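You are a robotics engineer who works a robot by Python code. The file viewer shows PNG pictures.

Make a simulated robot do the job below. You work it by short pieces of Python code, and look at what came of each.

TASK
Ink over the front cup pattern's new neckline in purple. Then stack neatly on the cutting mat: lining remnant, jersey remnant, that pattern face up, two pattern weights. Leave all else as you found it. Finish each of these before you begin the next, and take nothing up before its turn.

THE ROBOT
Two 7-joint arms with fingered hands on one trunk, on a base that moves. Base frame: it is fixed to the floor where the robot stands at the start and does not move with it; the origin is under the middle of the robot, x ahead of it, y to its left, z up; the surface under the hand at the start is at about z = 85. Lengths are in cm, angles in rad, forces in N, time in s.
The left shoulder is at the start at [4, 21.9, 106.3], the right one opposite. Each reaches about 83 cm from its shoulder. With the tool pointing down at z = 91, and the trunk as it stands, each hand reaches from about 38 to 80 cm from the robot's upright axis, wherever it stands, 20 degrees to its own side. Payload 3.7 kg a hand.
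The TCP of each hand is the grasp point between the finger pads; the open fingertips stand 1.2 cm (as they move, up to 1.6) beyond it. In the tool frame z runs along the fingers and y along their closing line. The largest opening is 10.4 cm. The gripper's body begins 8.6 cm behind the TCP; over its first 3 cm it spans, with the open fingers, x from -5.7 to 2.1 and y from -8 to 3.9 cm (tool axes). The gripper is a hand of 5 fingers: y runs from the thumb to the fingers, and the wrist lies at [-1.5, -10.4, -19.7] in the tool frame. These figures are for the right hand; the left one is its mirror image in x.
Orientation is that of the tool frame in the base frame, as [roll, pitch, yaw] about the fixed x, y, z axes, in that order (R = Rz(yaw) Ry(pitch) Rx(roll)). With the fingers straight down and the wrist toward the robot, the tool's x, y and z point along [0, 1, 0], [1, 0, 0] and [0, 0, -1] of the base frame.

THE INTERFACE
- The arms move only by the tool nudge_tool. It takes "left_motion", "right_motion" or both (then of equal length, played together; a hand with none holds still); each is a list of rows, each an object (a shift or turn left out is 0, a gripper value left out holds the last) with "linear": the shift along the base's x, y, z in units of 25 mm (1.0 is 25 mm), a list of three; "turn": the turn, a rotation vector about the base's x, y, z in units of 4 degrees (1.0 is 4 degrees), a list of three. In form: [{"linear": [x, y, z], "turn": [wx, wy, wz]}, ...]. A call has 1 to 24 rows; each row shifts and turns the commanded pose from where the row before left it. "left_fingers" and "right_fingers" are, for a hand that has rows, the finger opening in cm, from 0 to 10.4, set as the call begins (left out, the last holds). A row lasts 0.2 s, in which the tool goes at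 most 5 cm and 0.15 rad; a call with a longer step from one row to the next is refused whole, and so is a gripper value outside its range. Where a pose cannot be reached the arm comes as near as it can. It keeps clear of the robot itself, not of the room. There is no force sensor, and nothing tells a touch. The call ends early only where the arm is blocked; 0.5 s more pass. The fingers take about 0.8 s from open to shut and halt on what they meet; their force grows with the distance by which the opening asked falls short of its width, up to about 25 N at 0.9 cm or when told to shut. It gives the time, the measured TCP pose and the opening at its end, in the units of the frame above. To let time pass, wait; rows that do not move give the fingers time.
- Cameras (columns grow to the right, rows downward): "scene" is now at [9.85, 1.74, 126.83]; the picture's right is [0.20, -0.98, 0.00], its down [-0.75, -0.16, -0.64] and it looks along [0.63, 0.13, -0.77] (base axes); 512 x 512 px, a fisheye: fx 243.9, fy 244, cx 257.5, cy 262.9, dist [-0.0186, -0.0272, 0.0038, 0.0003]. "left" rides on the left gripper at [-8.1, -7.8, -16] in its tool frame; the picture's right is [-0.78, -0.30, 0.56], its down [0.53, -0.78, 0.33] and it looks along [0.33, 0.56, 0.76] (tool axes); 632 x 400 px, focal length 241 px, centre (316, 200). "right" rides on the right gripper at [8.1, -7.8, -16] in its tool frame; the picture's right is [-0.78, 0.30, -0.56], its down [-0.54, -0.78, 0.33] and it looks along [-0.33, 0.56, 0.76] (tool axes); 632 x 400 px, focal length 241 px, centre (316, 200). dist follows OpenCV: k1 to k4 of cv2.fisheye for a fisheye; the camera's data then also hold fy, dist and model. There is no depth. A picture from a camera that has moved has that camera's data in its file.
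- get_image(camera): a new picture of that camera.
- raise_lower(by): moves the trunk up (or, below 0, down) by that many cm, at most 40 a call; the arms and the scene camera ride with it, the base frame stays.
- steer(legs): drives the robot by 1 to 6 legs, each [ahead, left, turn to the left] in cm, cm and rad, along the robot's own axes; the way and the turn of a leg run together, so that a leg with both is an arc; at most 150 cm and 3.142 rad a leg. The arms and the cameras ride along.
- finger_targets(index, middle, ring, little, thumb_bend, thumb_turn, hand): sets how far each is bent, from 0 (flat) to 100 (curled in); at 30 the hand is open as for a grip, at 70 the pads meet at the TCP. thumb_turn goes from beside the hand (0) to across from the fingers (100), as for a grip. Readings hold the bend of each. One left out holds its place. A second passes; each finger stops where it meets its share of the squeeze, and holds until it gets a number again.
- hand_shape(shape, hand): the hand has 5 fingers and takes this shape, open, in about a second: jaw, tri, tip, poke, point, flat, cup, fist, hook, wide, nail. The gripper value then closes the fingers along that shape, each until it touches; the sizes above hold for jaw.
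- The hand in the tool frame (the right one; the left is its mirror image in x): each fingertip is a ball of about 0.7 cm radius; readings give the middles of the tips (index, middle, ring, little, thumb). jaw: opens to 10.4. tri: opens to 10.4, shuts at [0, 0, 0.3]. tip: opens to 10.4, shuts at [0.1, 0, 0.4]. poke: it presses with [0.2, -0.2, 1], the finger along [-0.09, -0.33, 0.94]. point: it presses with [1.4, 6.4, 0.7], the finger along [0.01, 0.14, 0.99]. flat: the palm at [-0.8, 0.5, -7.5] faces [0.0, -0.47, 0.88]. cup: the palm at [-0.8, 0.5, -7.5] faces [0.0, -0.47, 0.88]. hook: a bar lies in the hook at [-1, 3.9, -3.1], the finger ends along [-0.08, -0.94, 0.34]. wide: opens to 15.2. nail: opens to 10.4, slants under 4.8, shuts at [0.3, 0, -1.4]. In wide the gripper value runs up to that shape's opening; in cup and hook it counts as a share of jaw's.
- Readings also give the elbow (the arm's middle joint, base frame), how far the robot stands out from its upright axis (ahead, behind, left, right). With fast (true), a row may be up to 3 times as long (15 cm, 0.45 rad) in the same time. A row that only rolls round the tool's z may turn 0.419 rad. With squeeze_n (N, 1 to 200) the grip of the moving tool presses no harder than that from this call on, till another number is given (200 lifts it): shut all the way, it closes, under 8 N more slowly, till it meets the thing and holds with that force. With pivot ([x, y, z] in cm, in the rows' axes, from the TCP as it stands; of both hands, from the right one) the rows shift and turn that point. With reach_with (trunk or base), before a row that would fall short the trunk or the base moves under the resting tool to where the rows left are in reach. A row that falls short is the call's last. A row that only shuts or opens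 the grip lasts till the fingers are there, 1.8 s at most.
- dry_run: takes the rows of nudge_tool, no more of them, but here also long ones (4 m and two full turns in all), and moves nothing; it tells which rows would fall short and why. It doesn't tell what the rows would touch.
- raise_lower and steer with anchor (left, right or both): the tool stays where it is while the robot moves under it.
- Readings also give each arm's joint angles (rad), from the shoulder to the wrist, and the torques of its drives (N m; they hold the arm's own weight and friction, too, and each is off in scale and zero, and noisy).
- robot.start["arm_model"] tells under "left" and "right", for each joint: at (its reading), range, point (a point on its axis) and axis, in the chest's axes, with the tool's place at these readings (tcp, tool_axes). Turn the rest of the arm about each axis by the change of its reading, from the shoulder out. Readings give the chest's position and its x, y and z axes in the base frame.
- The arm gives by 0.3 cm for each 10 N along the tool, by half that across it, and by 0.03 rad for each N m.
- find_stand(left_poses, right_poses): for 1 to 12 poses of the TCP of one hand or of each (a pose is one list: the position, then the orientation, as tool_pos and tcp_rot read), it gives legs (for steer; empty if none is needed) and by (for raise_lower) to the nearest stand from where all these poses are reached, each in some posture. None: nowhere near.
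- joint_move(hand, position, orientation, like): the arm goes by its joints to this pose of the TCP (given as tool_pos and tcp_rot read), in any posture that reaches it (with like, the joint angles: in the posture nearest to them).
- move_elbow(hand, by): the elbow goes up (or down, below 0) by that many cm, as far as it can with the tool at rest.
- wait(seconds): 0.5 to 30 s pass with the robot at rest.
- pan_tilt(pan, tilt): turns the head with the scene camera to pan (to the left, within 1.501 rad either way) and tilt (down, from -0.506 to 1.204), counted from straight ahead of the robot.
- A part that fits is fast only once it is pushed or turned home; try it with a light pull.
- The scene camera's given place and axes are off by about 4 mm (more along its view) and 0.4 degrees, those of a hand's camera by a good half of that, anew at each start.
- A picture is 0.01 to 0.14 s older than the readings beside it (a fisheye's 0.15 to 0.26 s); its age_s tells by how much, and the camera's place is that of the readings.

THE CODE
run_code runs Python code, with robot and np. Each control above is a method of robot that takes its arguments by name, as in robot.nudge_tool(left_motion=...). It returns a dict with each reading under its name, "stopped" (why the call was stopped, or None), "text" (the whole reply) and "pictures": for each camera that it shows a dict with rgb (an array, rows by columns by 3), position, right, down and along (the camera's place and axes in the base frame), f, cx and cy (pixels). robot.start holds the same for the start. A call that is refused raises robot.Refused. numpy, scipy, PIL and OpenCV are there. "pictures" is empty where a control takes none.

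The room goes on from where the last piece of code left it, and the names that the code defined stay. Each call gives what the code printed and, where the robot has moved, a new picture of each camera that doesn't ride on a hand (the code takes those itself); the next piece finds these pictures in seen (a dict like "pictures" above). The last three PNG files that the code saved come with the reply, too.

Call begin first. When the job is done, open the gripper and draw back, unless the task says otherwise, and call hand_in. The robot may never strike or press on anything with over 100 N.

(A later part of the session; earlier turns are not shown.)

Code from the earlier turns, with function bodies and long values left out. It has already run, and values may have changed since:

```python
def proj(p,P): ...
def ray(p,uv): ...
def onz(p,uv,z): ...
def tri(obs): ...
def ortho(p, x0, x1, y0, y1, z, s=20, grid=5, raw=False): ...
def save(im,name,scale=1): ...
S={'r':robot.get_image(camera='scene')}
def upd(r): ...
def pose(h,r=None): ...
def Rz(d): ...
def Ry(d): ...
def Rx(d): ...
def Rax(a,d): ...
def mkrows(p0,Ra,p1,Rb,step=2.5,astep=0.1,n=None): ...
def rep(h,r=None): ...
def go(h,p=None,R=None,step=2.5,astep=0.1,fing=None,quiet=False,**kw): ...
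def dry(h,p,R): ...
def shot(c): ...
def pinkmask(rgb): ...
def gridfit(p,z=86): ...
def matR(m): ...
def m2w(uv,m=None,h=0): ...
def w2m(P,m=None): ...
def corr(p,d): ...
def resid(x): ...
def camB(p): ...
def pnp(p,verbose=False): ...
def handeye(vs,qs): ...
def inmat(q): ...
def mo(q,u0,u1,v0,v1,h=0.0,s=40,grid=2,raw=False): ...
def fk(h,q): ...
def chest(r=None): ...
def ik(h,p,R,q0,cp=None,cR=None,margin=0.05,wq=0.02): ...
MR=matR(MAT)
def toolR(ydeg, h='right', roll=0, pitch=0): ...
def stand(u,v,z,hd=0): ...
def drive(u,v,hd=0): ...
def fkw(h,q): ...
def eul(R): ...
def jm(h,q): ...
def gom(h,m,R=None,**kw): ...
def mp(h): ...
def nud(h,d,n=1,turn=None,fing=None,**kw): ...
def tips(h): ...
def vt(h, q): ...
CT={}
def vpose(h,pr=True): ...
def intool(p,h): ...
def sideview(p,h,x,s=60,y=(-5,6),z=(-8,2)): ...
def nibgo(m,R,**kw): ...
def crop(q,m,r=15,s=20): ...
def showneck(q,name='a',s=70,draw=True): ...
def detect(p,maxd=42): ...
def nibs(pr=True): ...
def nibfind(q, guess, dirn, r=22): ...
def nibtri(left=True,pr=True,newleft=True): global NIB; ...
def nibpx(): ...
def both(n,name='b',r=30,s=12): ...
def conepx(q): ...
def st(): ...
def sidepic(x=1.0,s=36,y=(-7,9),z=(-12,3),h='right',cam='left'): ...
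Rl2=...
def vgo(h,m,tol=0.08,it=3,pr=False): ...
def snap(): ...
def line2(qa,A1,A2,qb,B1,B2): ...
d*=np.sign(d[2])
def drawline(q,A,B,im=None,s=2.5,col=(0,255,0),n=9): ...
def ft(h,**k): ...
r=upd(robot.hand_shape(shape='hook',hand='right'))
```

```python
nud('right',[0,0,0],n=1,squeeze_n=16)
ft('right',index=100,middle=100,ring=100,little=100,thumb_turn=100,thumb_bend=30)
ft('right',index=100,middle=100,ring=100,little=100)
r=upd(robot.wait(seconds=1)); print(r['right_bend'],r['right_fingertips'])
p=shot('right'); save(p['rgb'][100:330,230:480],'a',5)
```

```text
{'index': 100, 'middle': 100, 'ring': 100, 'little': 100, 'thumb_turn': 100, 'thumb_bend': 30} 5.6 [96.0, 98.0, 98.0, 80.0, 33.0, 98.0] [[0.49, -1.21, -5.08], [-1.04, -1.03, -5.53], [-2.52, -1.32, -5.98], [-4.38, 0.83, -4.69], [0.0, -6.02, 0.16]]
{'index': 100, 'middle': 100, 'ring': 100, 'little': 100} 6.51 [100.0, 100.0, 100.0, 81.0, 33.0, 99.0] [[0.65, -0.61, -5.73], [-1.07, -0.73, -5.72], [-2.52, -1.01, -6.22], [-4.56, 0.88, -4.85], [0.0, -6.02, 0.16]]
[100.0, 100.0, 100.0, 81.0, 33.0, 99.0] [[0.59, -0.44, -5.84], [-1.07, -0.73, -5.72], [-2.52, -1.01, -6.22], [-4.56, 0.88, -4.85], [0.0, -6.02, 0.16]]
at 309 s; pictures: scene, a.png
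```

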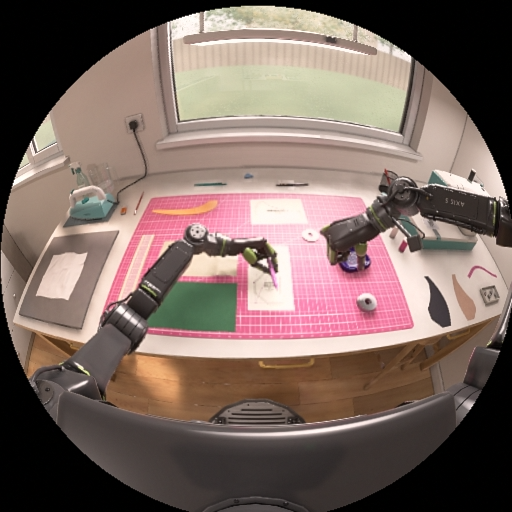

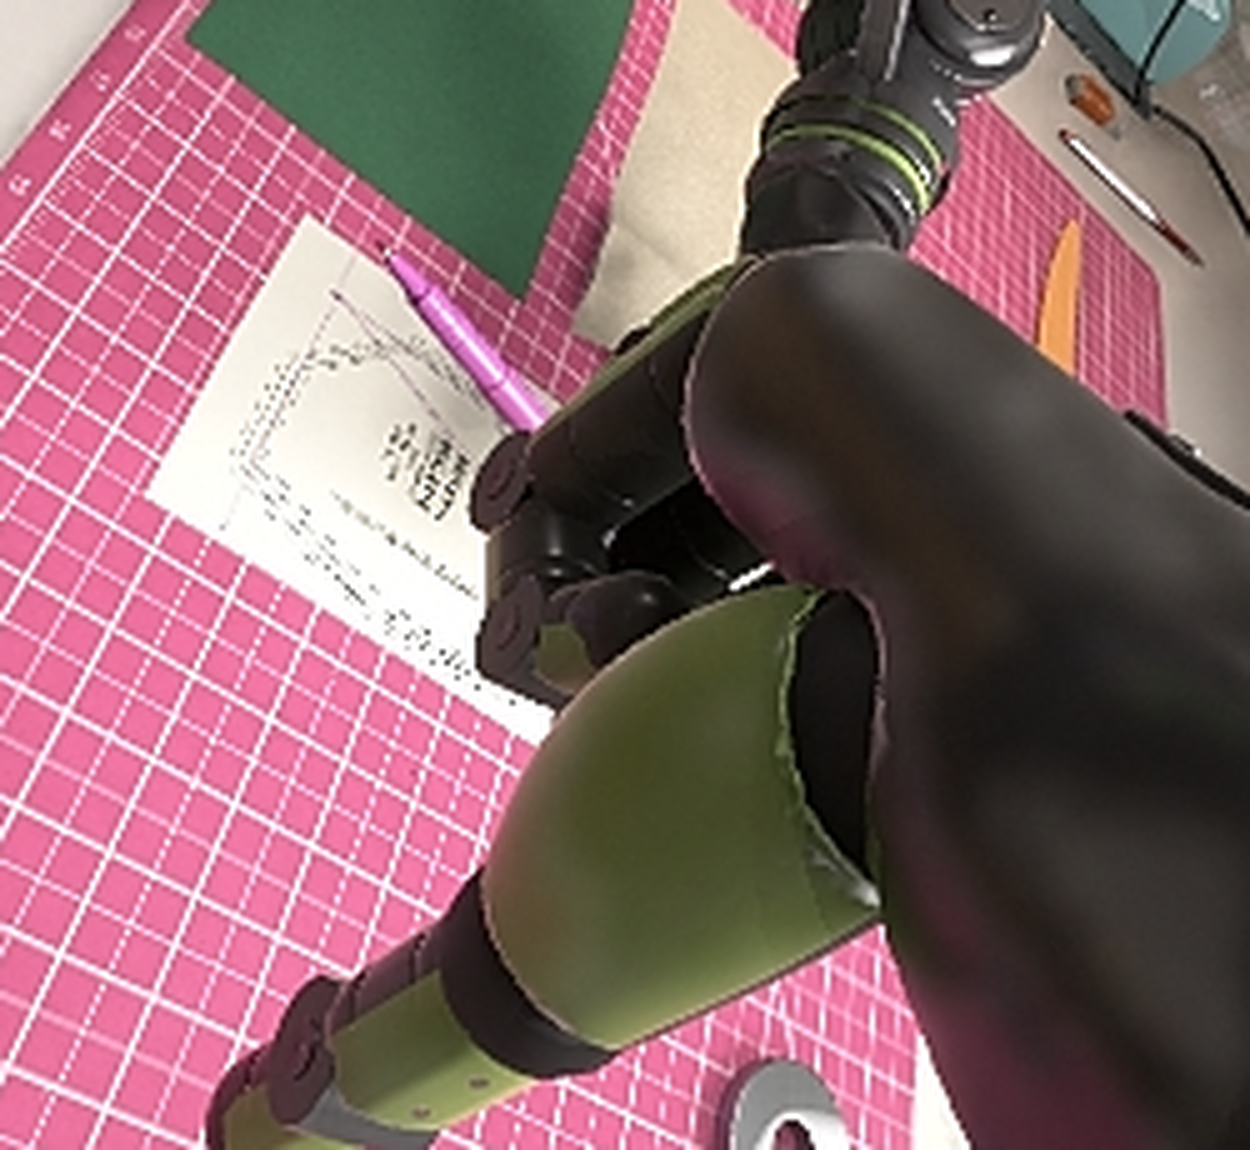

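```python
ql,qr=inmat(S['qleft']),inmat(S['qright'])
Xn,e1_=tri([(ql,np.array([485.3,224.2])),(qr,np.array([195.7,135.3]))]); Xr,e2_=tri([(ql,np.array([389.8,230.8])),(qr,np.array([236.1,170.5]))])
ax=(Xn-Xr)/np.linalg.norm(Xn-Xr); pl,Rl=vt('left',S['qleft'])
print(Xn,e1_,Xr,e2_,np.linalg.norm(Xn-Xr),ax,np.degrees(np.arctan2(ax[1],ax[0])),np.degrees(np.arcsin(ax[2])))
for s in [0,5.4,9.8,11,12,16]: print(s,np.round(Xn-ax*s,2),np.round(Rl.T@(Xn-ax*s-pl),2))
print('left tips along pen',[(np.round((Xn-t)@ax,2),np.round(t,1)) for t in tips('left')])
for nm,pt in [('mcp',[-1.2,2.9,-8.2]),('pip',[-1,3,-3.5]),('thumbbase',[-1,-4,-9]),('cam',CT['left'][0])]:
    w=pl+Rl@pt; print(nm,np.round(w,1),round((Xn-w)@ax,1))
r=upd(robot.hand_shape(shape='hook',hand='right'))
```

```text
[-10.44477045   1.12518356   8.3191156 ] [array([-0.3, -0.1]), array([-0.2, -0.1])] [-5.2920956   1.49791703  6.35241865] [array([-1. , -0.9]), array([-0.9, -0.2])] 5.527828265430519 [-0.93213367 -0.06742855  0.35578112] -175.86255269297033 20.84132524817858
0 [-10.44   1.13   8.32] [-10.36  -4.02   1.13]
5.4 [-5.41  1.49  6.4 ] [-5.51 -1.91  0.02]
9.8 [-1.31  1.79  4.83] [-1.57 -0.18 -0.88]
11 [-0.19  1.87  4.41] [-0.49  0.29 -1.13]
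12 [0.74 1.93 4.05] [ 0.4   0.68 -1.33]
16 [4.47 2.2  2.63] [ 3.99  2.25 -2.15]
left tips along pen [(np.float64(10.74), array([-0.7,  0.9,  3.5])), (np.float64(12.2), array([0.3, 1.5, 2.2])), (np.float64(14.65), array([3.8, 6.7, 5.5])), (np.float64(15.7), array([4.7, 7.4, 5. ])), (np.float64(11.02), array([-0.8,  2. ,  2.8]))]
mcp [ 3.9  4.1 10.4] 12.8
pip [2.1 1.2 7.2] 12.1
thumbbase [0.3 9.8 8.7] 10.5
cam [-3.8 15.  16.9] 4.1
at 310 s; pictures: scene
```

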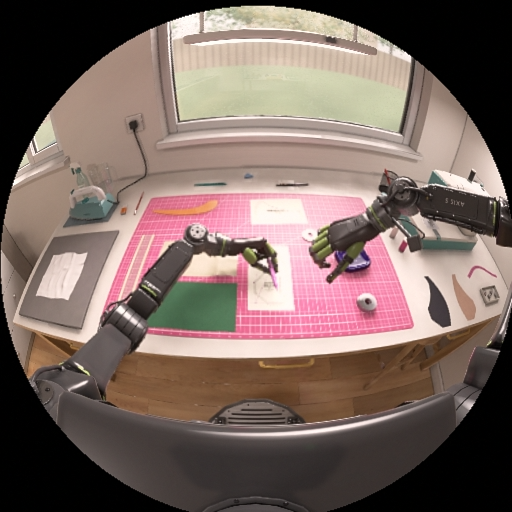

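```python
zt=np.array([0,0,-1.])-ax*(-ax[2]); zt/=np.linalg.norm(zt); Rh=np.array([ax,np.cross(zt,ax),zt]).T
def hookpos(nibx,y=2.3,z=-5.3): return Xn-Rh@[nibx,y,z]
for nx in (-8,2.8):
    q,e,pts=ik('right',m2w(hookpos(nx)),MR@Rh,np.array(S['r']['right_joint angles'])); print(np.round(hookpos(nx),1),np.round(q,2),round(e,2),np.round(w2m(pts[3])),np.round(w2m(pts[5])))
gom('right',hookpos(-8)+[0,-9,3],MR@Rh,step=1.5)
gom('right',hookpos(-7.5),MR@Rh,step=1)
p,R=vpose('right'); vpose('left'); print(R.T@(Xn-p),S['r']['right_fingertips'])
save(drawline(S['qleft'],Xn-ax*10,Xn+ax*10,n=11),'a'); save(drawline(S['qright'],Xn-ax*10,Xn+ax*10,n=11),'b')
```

```text
[-19.6  -1.8   6.2] [ 1.91  0.59 -2.39  1.92 -0.48  0.66  2.06] 0.0 [-21. -32.  42.] [-10. -12.  24.]
[-9.5 -1.1  2.4] [ 1.7   0.43 -2.29  1.41 -0.38  0.9   1.89] 0.0 [-18. -28.  37.] [ -0. -11.  20.]
right [34.51, 9.06, 94.69] [3.139, -0.366, 3.006] w 4.01 q [1.829, 0.963, -2.173, 1.941, -0.754, 0.986, 2.15] elb [19.91, -18.63, 124.36] stop None
  err [0.21 0.18 0.05] 0.24
right [36.49, 17.63, 91.45] [3.138, -0.368, 3.005] w 4.01 q [1.719, 0.698, -2.147, 1.902, -0.775, 0.768, 2.276] elb [27.04, -14.04, 123.36] stop None
  err [-0.12  0.   -0.02] 0.38
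vis [-19.489  -1.8     5.937] n 67 read [-19.27  -1.83   6.02] rot [ 0.18 -0.25  0.05]
vis [-0.528  1.575  3.233] n 95 read [-0.36  1.81  3.09] rot [ 0.08 -0.02 -0.12]
[-7.78021086  2.30579801 -5.49372079] [[0.88, 3.31, -1.56], [-0.98, 3.54, -0.98], [-2.8, 3.12, -1.6], [-4.73, 2.11, -2.98], [4.9, 4.81, -4.16]]
at 315 s; pictures: scene, a.png, b.png
```

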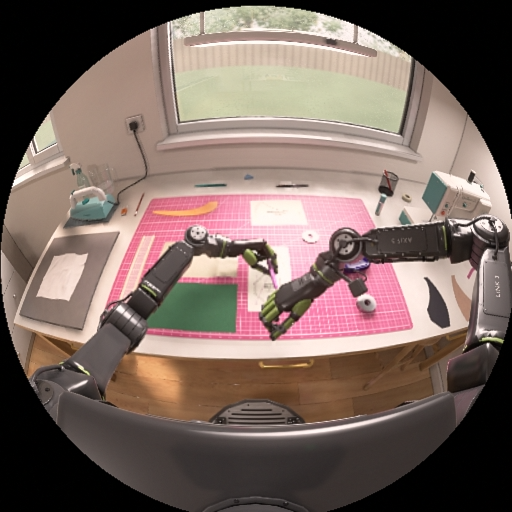

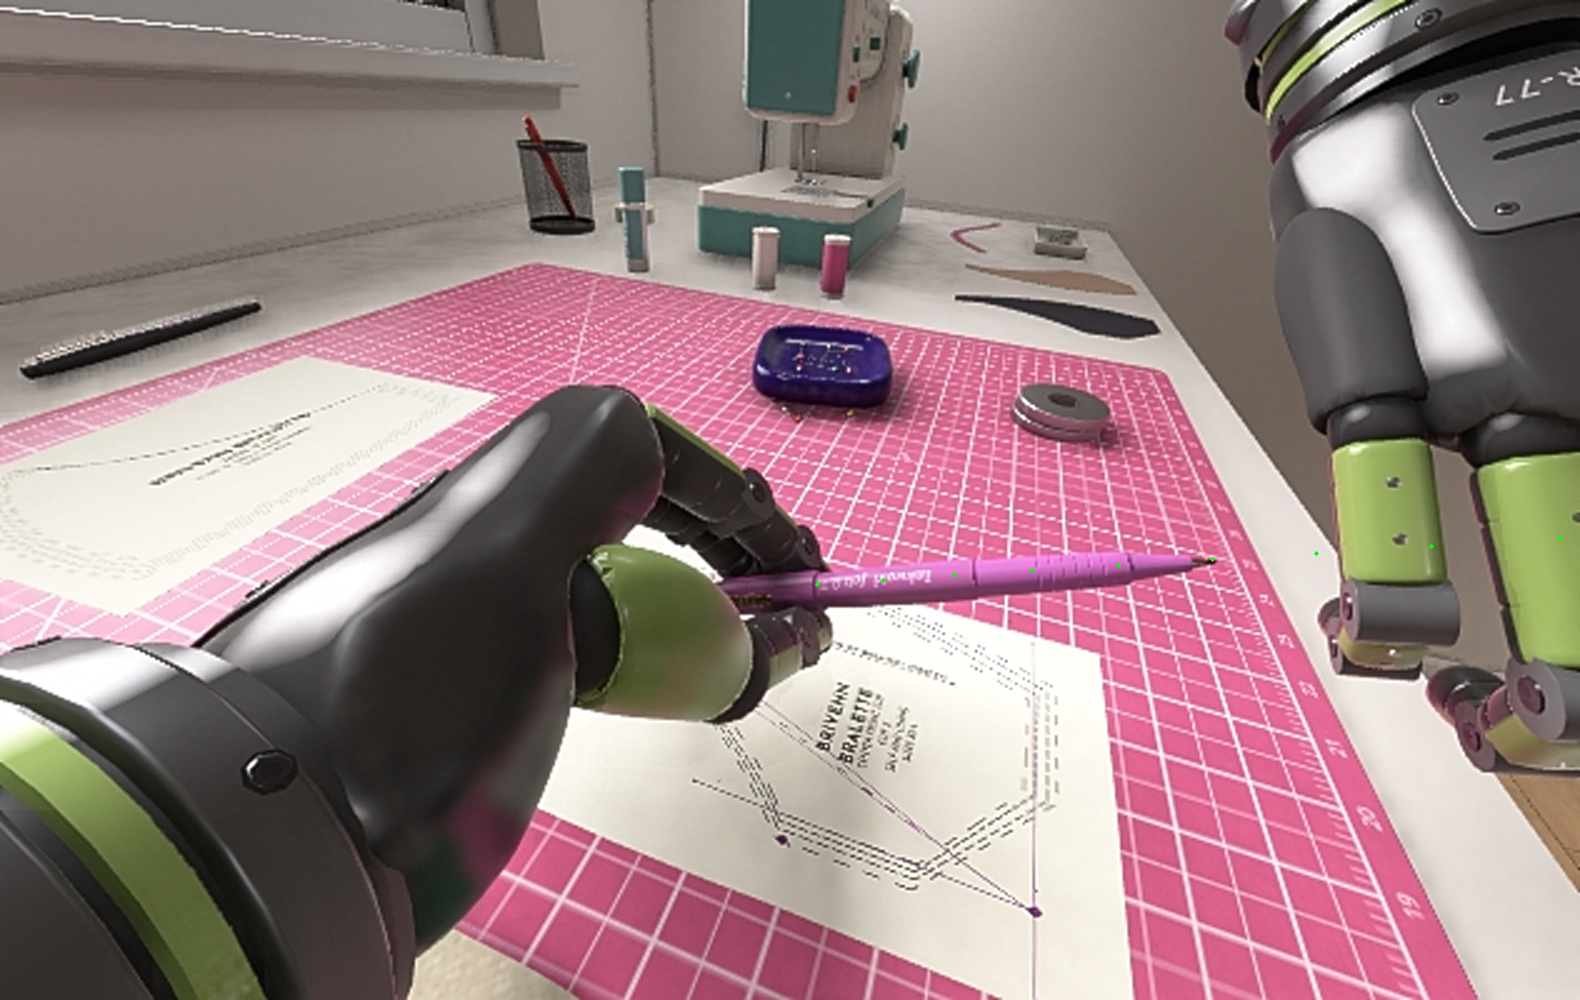

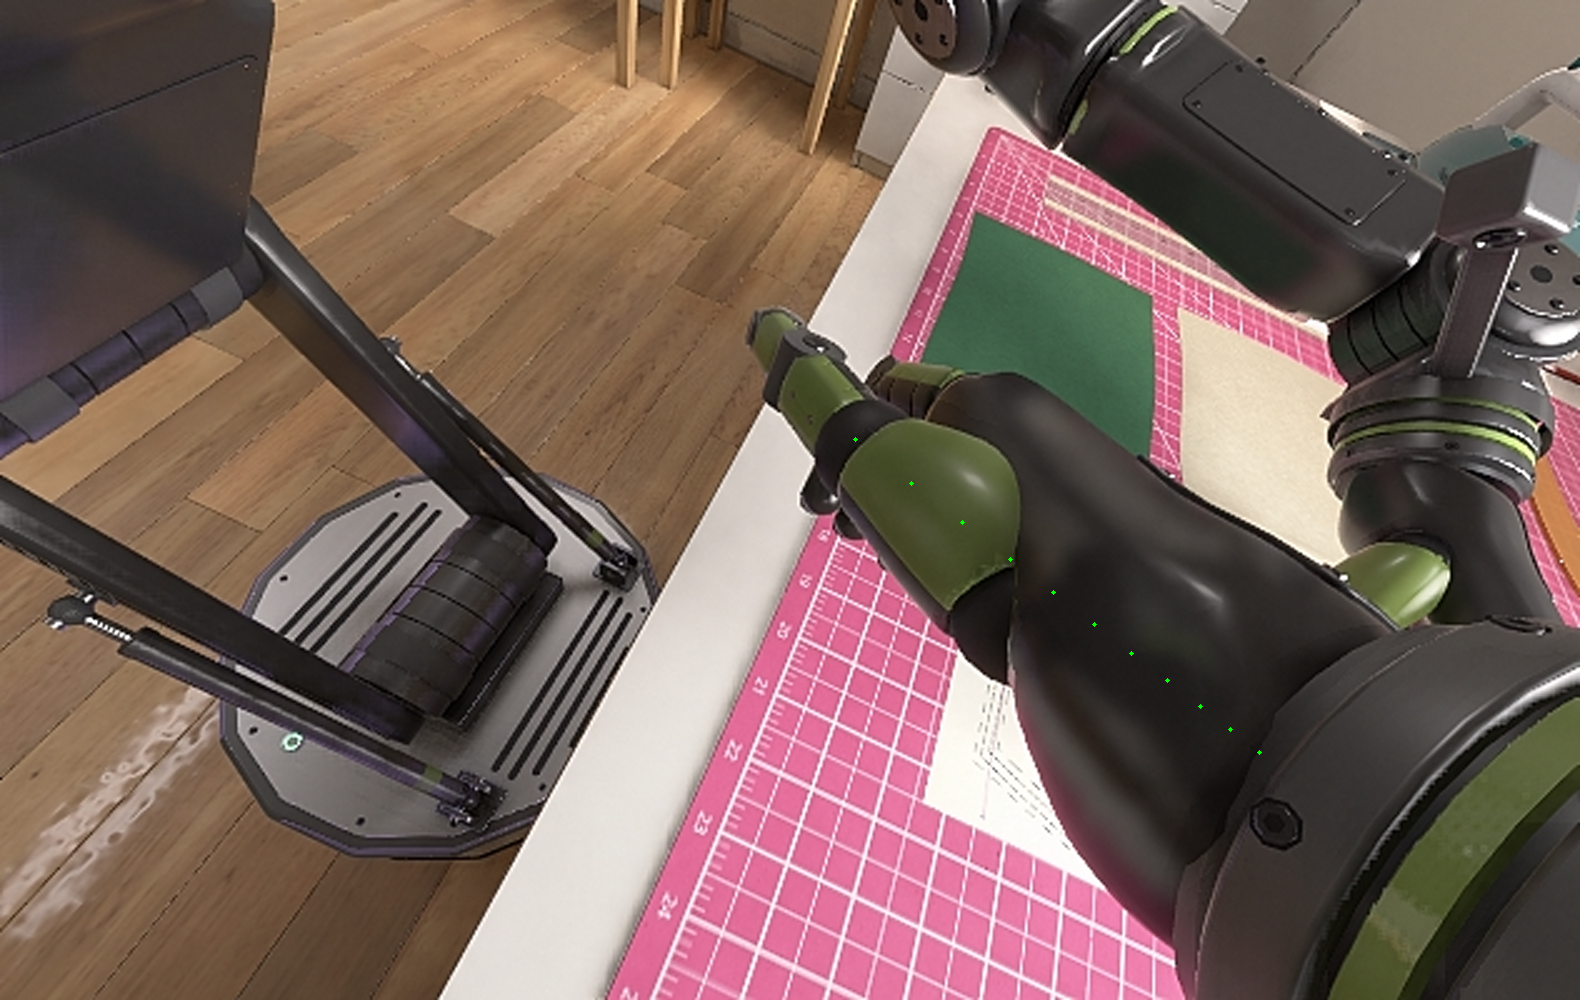

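```python
nud('right',hookpos(-7.0)-p,n=2)
ims=[]
for nx in (-4,-0.5,2.8):
    p,R=vpose('right',False); p=p if S['qright']['n']>20 else mp('right')
    dd=hookpos(nx)-p; nud('right',dd,n=6); p,R=vpose('right'); print(R.T@(Xn-p),S['r']['left_grip_width']); ims.append(shot('left')['rgb'][120:330,270:632])
save(np.vstack(ims),'a',2.7)
```

```text
vis [-15.796  -1.525   4.804] n 80 read [-15.54  -1.51   4.8 ] rot [ 0.15 -0.1  -0.02]
[-3.91258128  2.28889699 -5.24141851] 0.0
vis [-12.665  -1.437   3.671] n 97 read [-12.38  -1.48   3.74] rot [ 0.02 -0.06 -0.02]
[-0.5774502   2.41415412 -5.19020686] 0.0
vis [-9.599 -0.943  2.333] n 113 read [-9.38 -0.82  2.27] rot [-0.02  0.    0.01]
[ 2.79502403  2.13465502 -5.33445112] 0.0
at 321 s; pictures: scene, a.png
```

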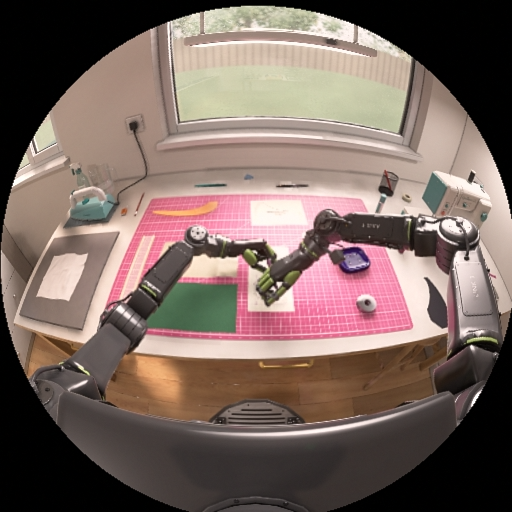

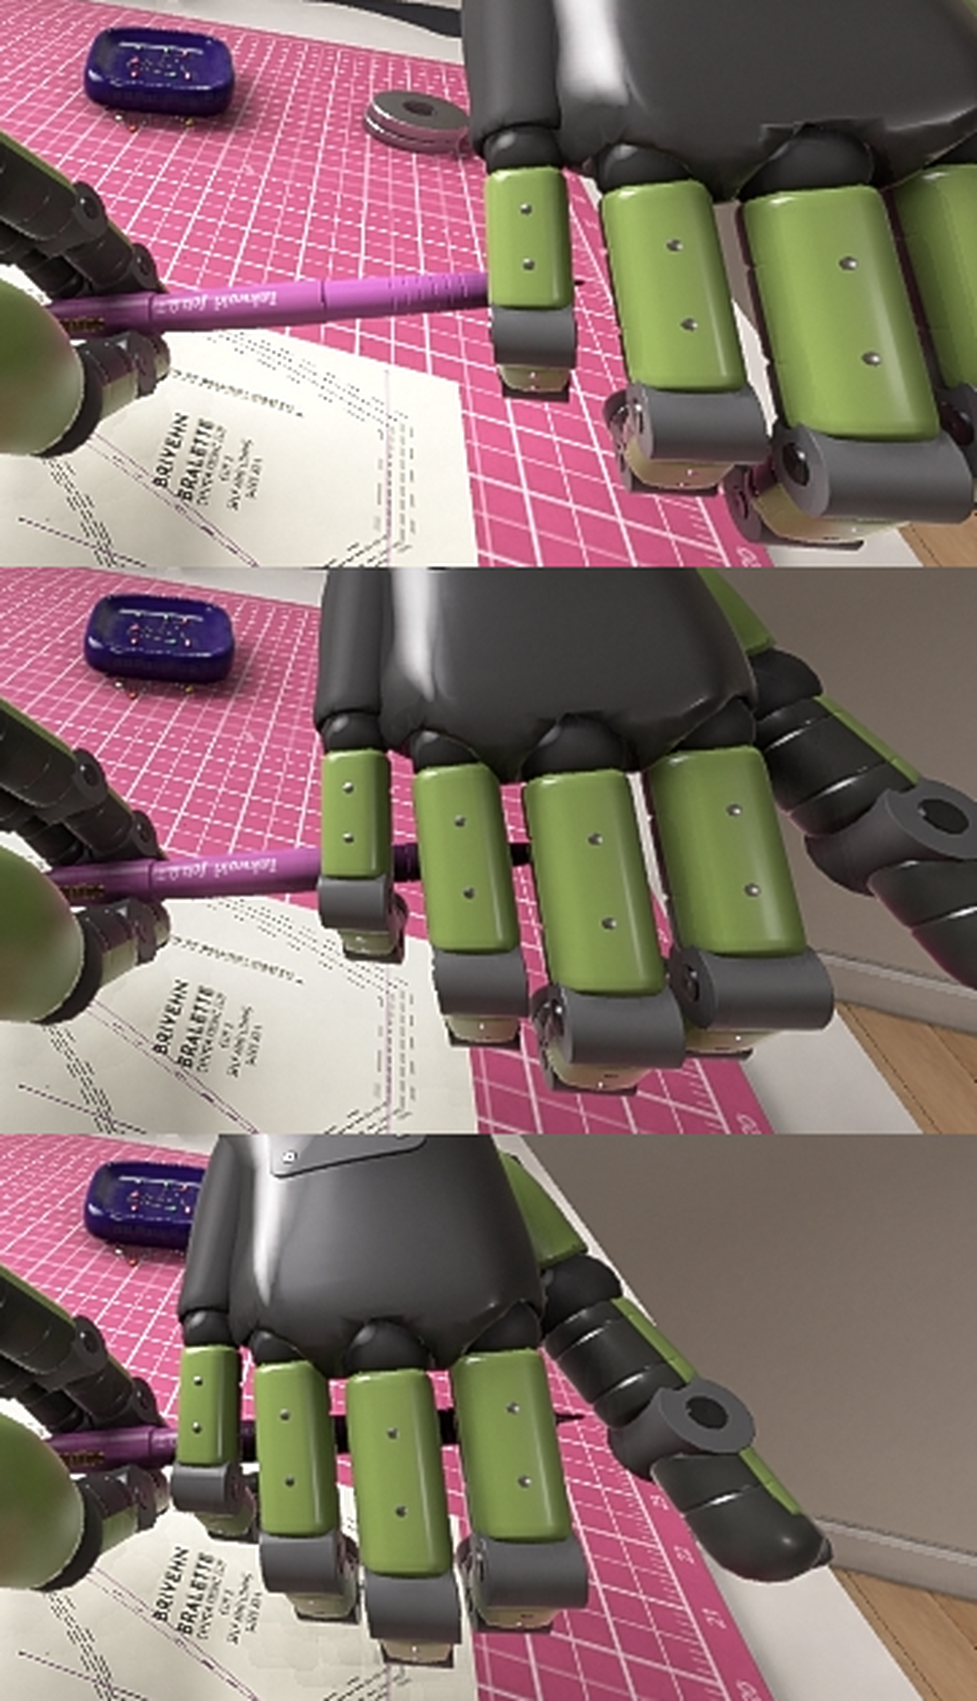

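```python
ims=[]
for w,y,z in [(6,1.85,-5.4),(3,1.5,-5.45),(1.5,1.35,-5.45),(0,1.15,-5.45)]:
    p,R=vpose('right',False)
    nud('right',hookpos(2.8,y,z)-p,n=5,fing=w,squeeze_n=10); r=nud('right',[0,0,0],n=4)
    p,R=vpose('right',False); print(w,np.round(R.T@(Xn-p),2),r['right_grip_width'],r['right_bend'],r['right_fingertips']); ims.append(shot('left')['rgb'][140:310,280:580])
r=upd(robot.wait(seconds=1.5)); print(r['right_grip_width'],r['right_bend'],r['right_fingertips'])
save(np.vstack([np.hstack(ims[:2]),np.hstack(ims[2:])]),'a',3)
```

```text
6 [ 2.86  1.93 -5.43] 2.44 [78.0, 76.0, 77.0, 79.0, 80.0, 13.0] [[0.8, 1.39, -2.85], [-1.05, 1.57, -2.4], [-2.65, 1.09, -2.94], [-4.51, 0.61, -4.05], [4.26, 5.13, -4.27]]
3 [ 2.86  1.71 -5.45] 1.93 [82.0, 80.0, 81.0, 80.0, 82.0, 13.0] [[0.82, 0.9, -3.52], [-0.98, 0.94, -3.0], [-2.7, 0.6, -3.5], [-4.48, 0.46, -4.25], [3.9, 5.29, -4.38]]
1.5 [ 2.91  1.22 -5.36] 1.28 [89.0, 87.0, 86.0, 80.0, 82.0, 13.0] [[0.7, 0.18, -4.25], [-1.01, 0.01, -3.86], [-2.67, 0.07, -4.22], [-4.48, 0.46, -4.25], [3.9, 5.29, -4.38]]
0 [ 2.7   1.07 -5.58] 0.86 [94.0, 93.0, 91.0, 80.0, 82.0, 13.0] [[0.71, 0.21, -5.05], [-1.01, -0.03, -4.8], [-2.8, 0.08, -5.15], [-4.48, 0.46, -4.25], [3.9, 5.29, -4.38]]
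0.63 [97.0, 95.0, 93.0, 80.0, 82.0, 13.0] [[0.67, 0.24, -5.37], [-1.01, 0.09, -5.23], [-2.73, 0.12, -5.51], [-4.48, 0.46, -4.25], [3.9, 5.29, -4.38]]
at 334 s; pictures: scene, a.png
```

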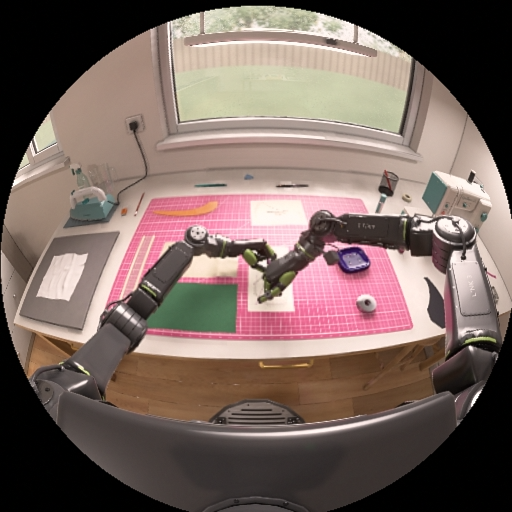

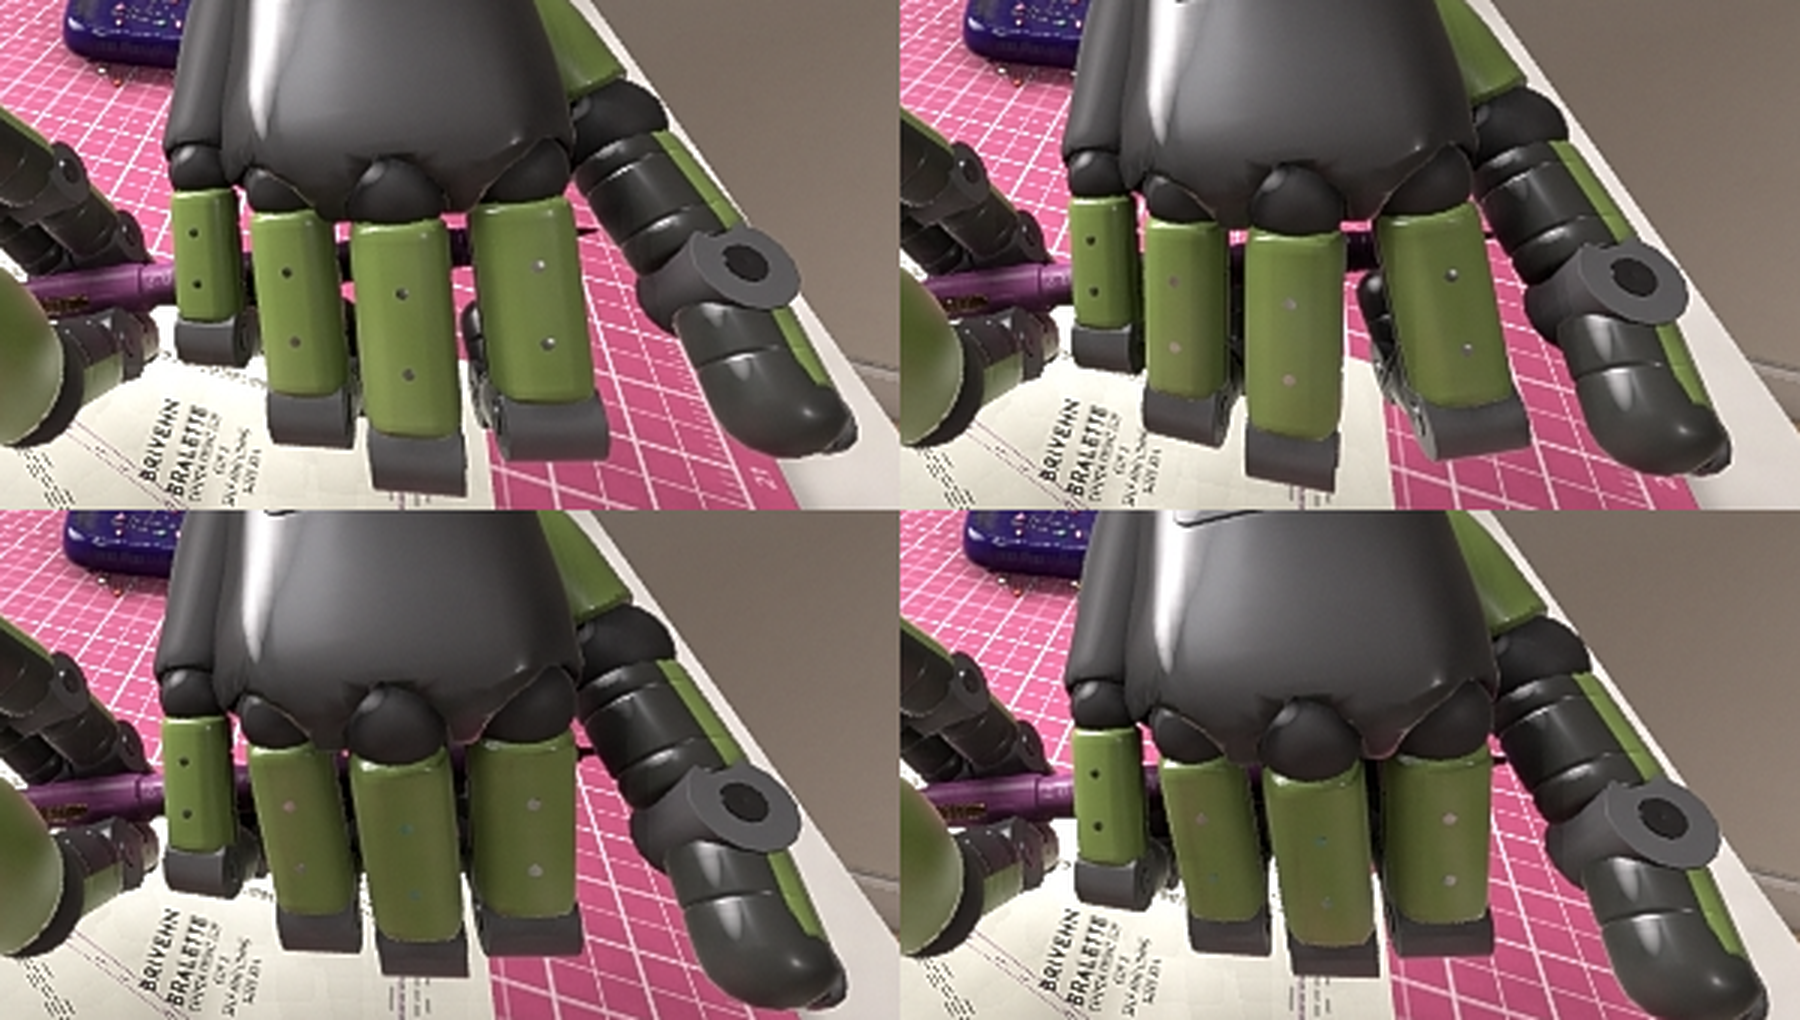

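```python
r=upd(robot.wait(seconds=2)); print(r['right_grip_width'],r['right_bend'],r['right_fingertips'])
a1=shot('left')
nud('left',[0,0,0],n=6,fing=3.5)
a2=shot('left')
pl,Rl=vpose('left')
r=S['r']; print(r['right_grip_width'],r['right_bend'],r['right_fingertips'])
save(np.hstack([a1['rgb'][140:310,250:550],a2['rgb'][140:310,250:550]]),'a',3)
```

```text
0.57 [100.0, 99.0, 97.0, 80.0, 82.0, 13.0] [[0.83, 0.13, -5.91], [-1.03, -0.03, -5.7], [-2.72, 0.05, -5.92], [-4.48, 0.46, -4.25], [3.9, 5.29, -4.38]]
vis [-0.519  1.596  3.245] n 48 read [-0.36  1.82  3.09] rot [-0.01 -0.03  0.06]
0.57 [100.0, 100.0, 98.0, 80.0, 82.0, 13.0] [[0.8, 0.01, -6.33], [-1.07, -0.09, -6.21], [-2.65, 0.12, -5.96], [-4.48, 0.46, -4.25], [3.9, 5.29, -4.38]]
at 338 s; pictures: scene, a.png
```

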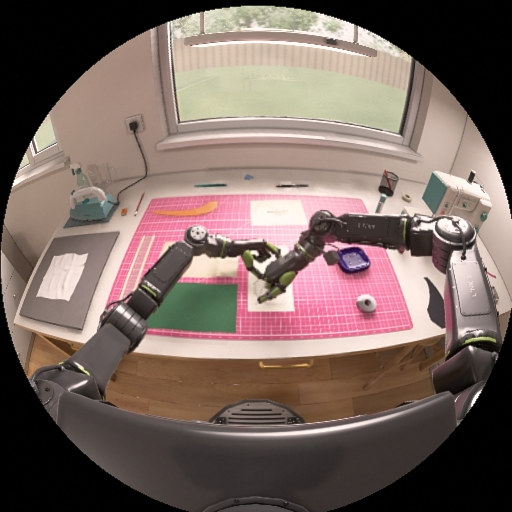

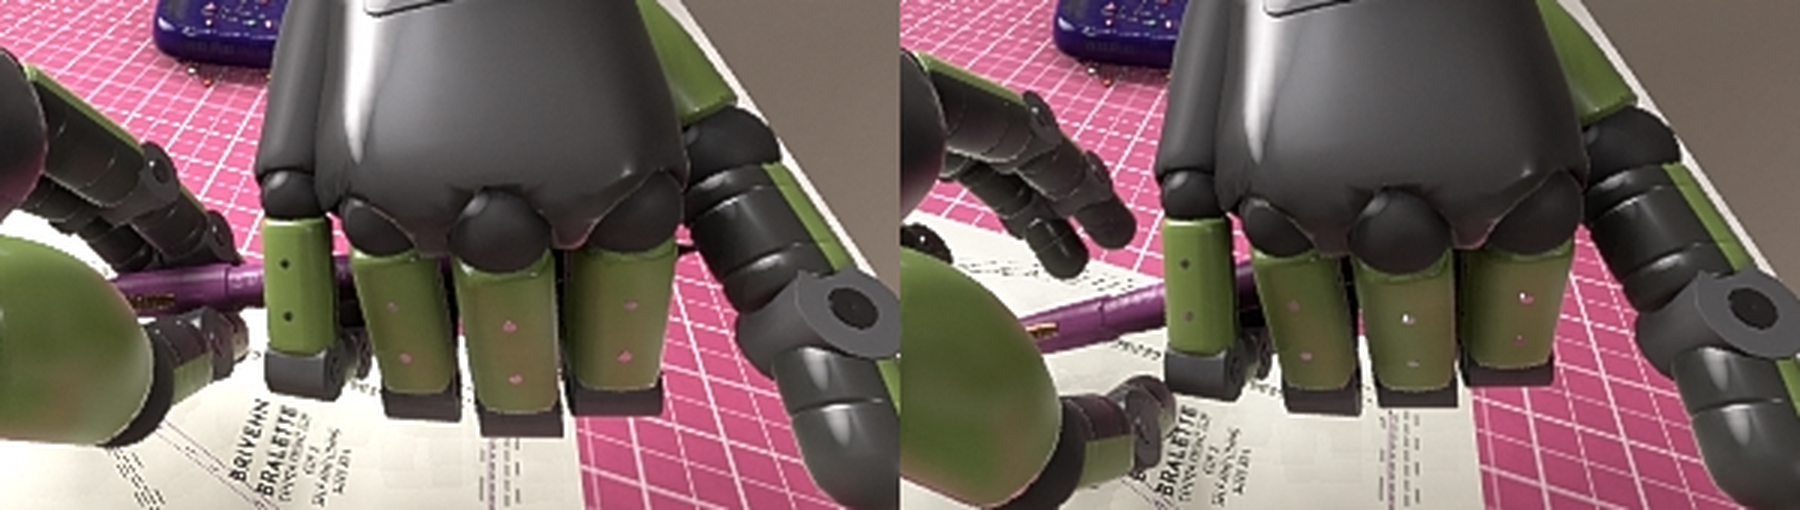

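```python
for i in range(3):
    r=upd(robot.wait(seconds=2)); print(r['right_grip_width'],r['right_bend'],r['right_fingertips'])
a1=shot('left')
nud('left',-Rl[:,2]*4.0,n=6)
vpose('left'); vpose('right')
save(np.hstack([a1['rgb'][140:310,250:550],S['qleft']['rgb'][140:310,250:550]]),'a',3)
save(S['qright']['rgb'],'b',2.5)
```

```text
0.57 [100.0, 100.0, 98.0, 80.0, 82.0, 13.0] [[0.83, -0.05, -6.47], [-1.01, -0.17, -6.57], [-2.65, 0.12, -5.96], [-4.48, 0.46, -4.25], [3.9, 5.29, -4.38]]
0.57 [100.0, 100.0, 98.0, 80.0, 82.0, 13.0] [[0.83, -0.05, -6.47], [-1.02, -0.27, -6.76], [-2.7, 0.05, -5.91], [-4.48, 0.46, -4.25], [3.9, 5.29, -4.38]]
0.57 [100.0, 100.0, 98.0, 80.0, 82.0, 13.0] [[0.83, -0.05, -6.47], [-1.02, -0.27, -6.76], [-2.7, 0.05, -5.91], [-4.48, 0.46, -4.25], [3.9, 5.29, -4.38]]
vis [1.152 3.899 5.61 ] n 56 read [1.24 4.25 5.49] rot [-0.07  0.04  0.03]
vis [-9.826  0.09   2.129] n 101 read [-9.42  0.13  2.03] rot [-0.02 -0.17  0.  ]
at 346 s; pictures: scene, a.png, b.png
```

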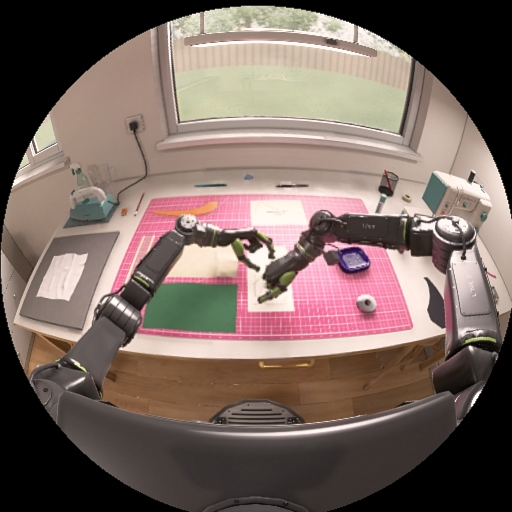

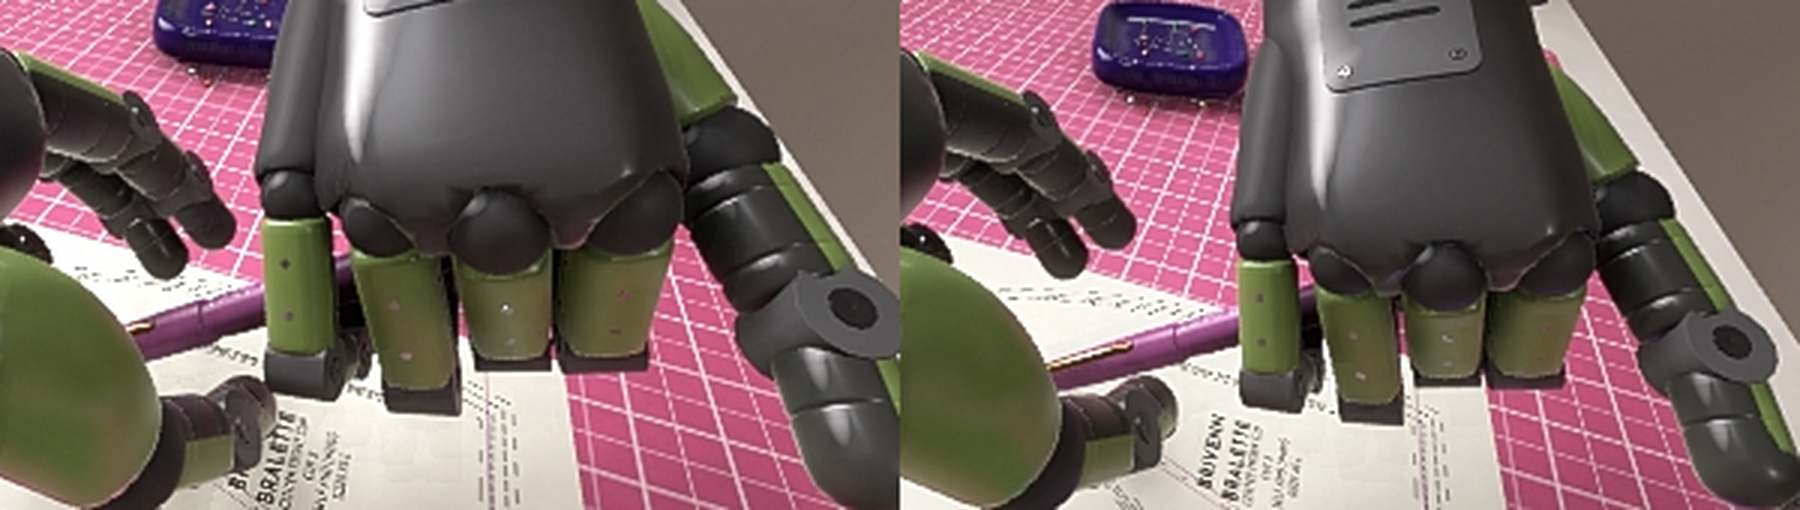

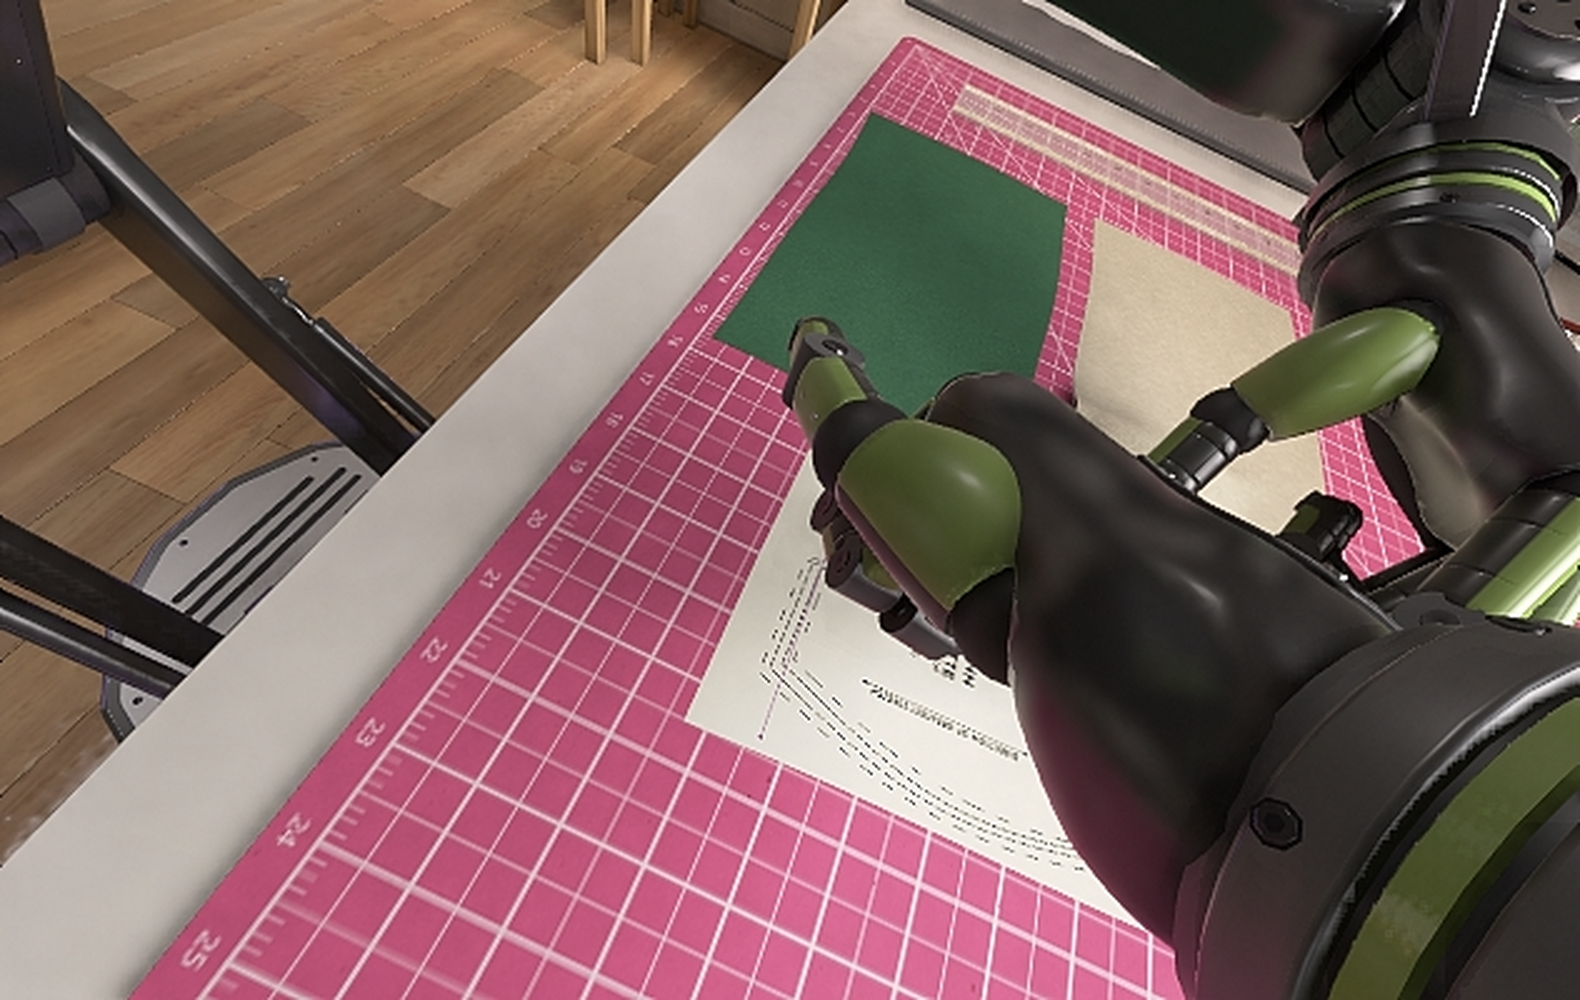

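```python
nud('left',[3,9,6],n=6)
nud('right',[2,-2,3],n=5)
gom('left',[8,22,16],toolR(-75,'left'),fing=0.5)
T=np.array([-4,-3,13.])
Rr_=toolR(0,roll=-25)
go('right',m2w(T)-Rr_@[0,0,-4],Rr_,step=1,astep=0.06)
vpose('left'); qA=S['qleft']
camp=m2w(T+[2.5,0,0])+Rr_[:,0]*20
print(w2m(camp-Rl2@CT['left'][0]))
save(qA['rgb'],'a',2.5)
```

```text
left [68.37, 35.3, 101.3] [-3.14, 0.002, 0.055] w 0.39 q [1.25, 0.497, -0.86, 1.1, 1.536, -1.475, -0.841] elb [44.74, 60.67, 112.74] stop None
  err [ 0.31 -0.07 -0.14] 0.15
right [50.47, 14.87, 93.72] [3.13, -0.417, 1.788] w 0.57 q [0.393, -0.187, 0.106, 1.969, -2.723, 1.857, 3.007] elb [20.91, 12.62, 92.7] stop None
  err [-1.07 -0.14 -1.09] 24.03
vis [ 8.188 21.807 15.734] n 87 read [ 8.32 21.99 15.86] rot [-0.05 -0.12  0.02]
[8.29535902 5.50293398 7.64994434]
at 359 s; pictures: scene, a.png
```

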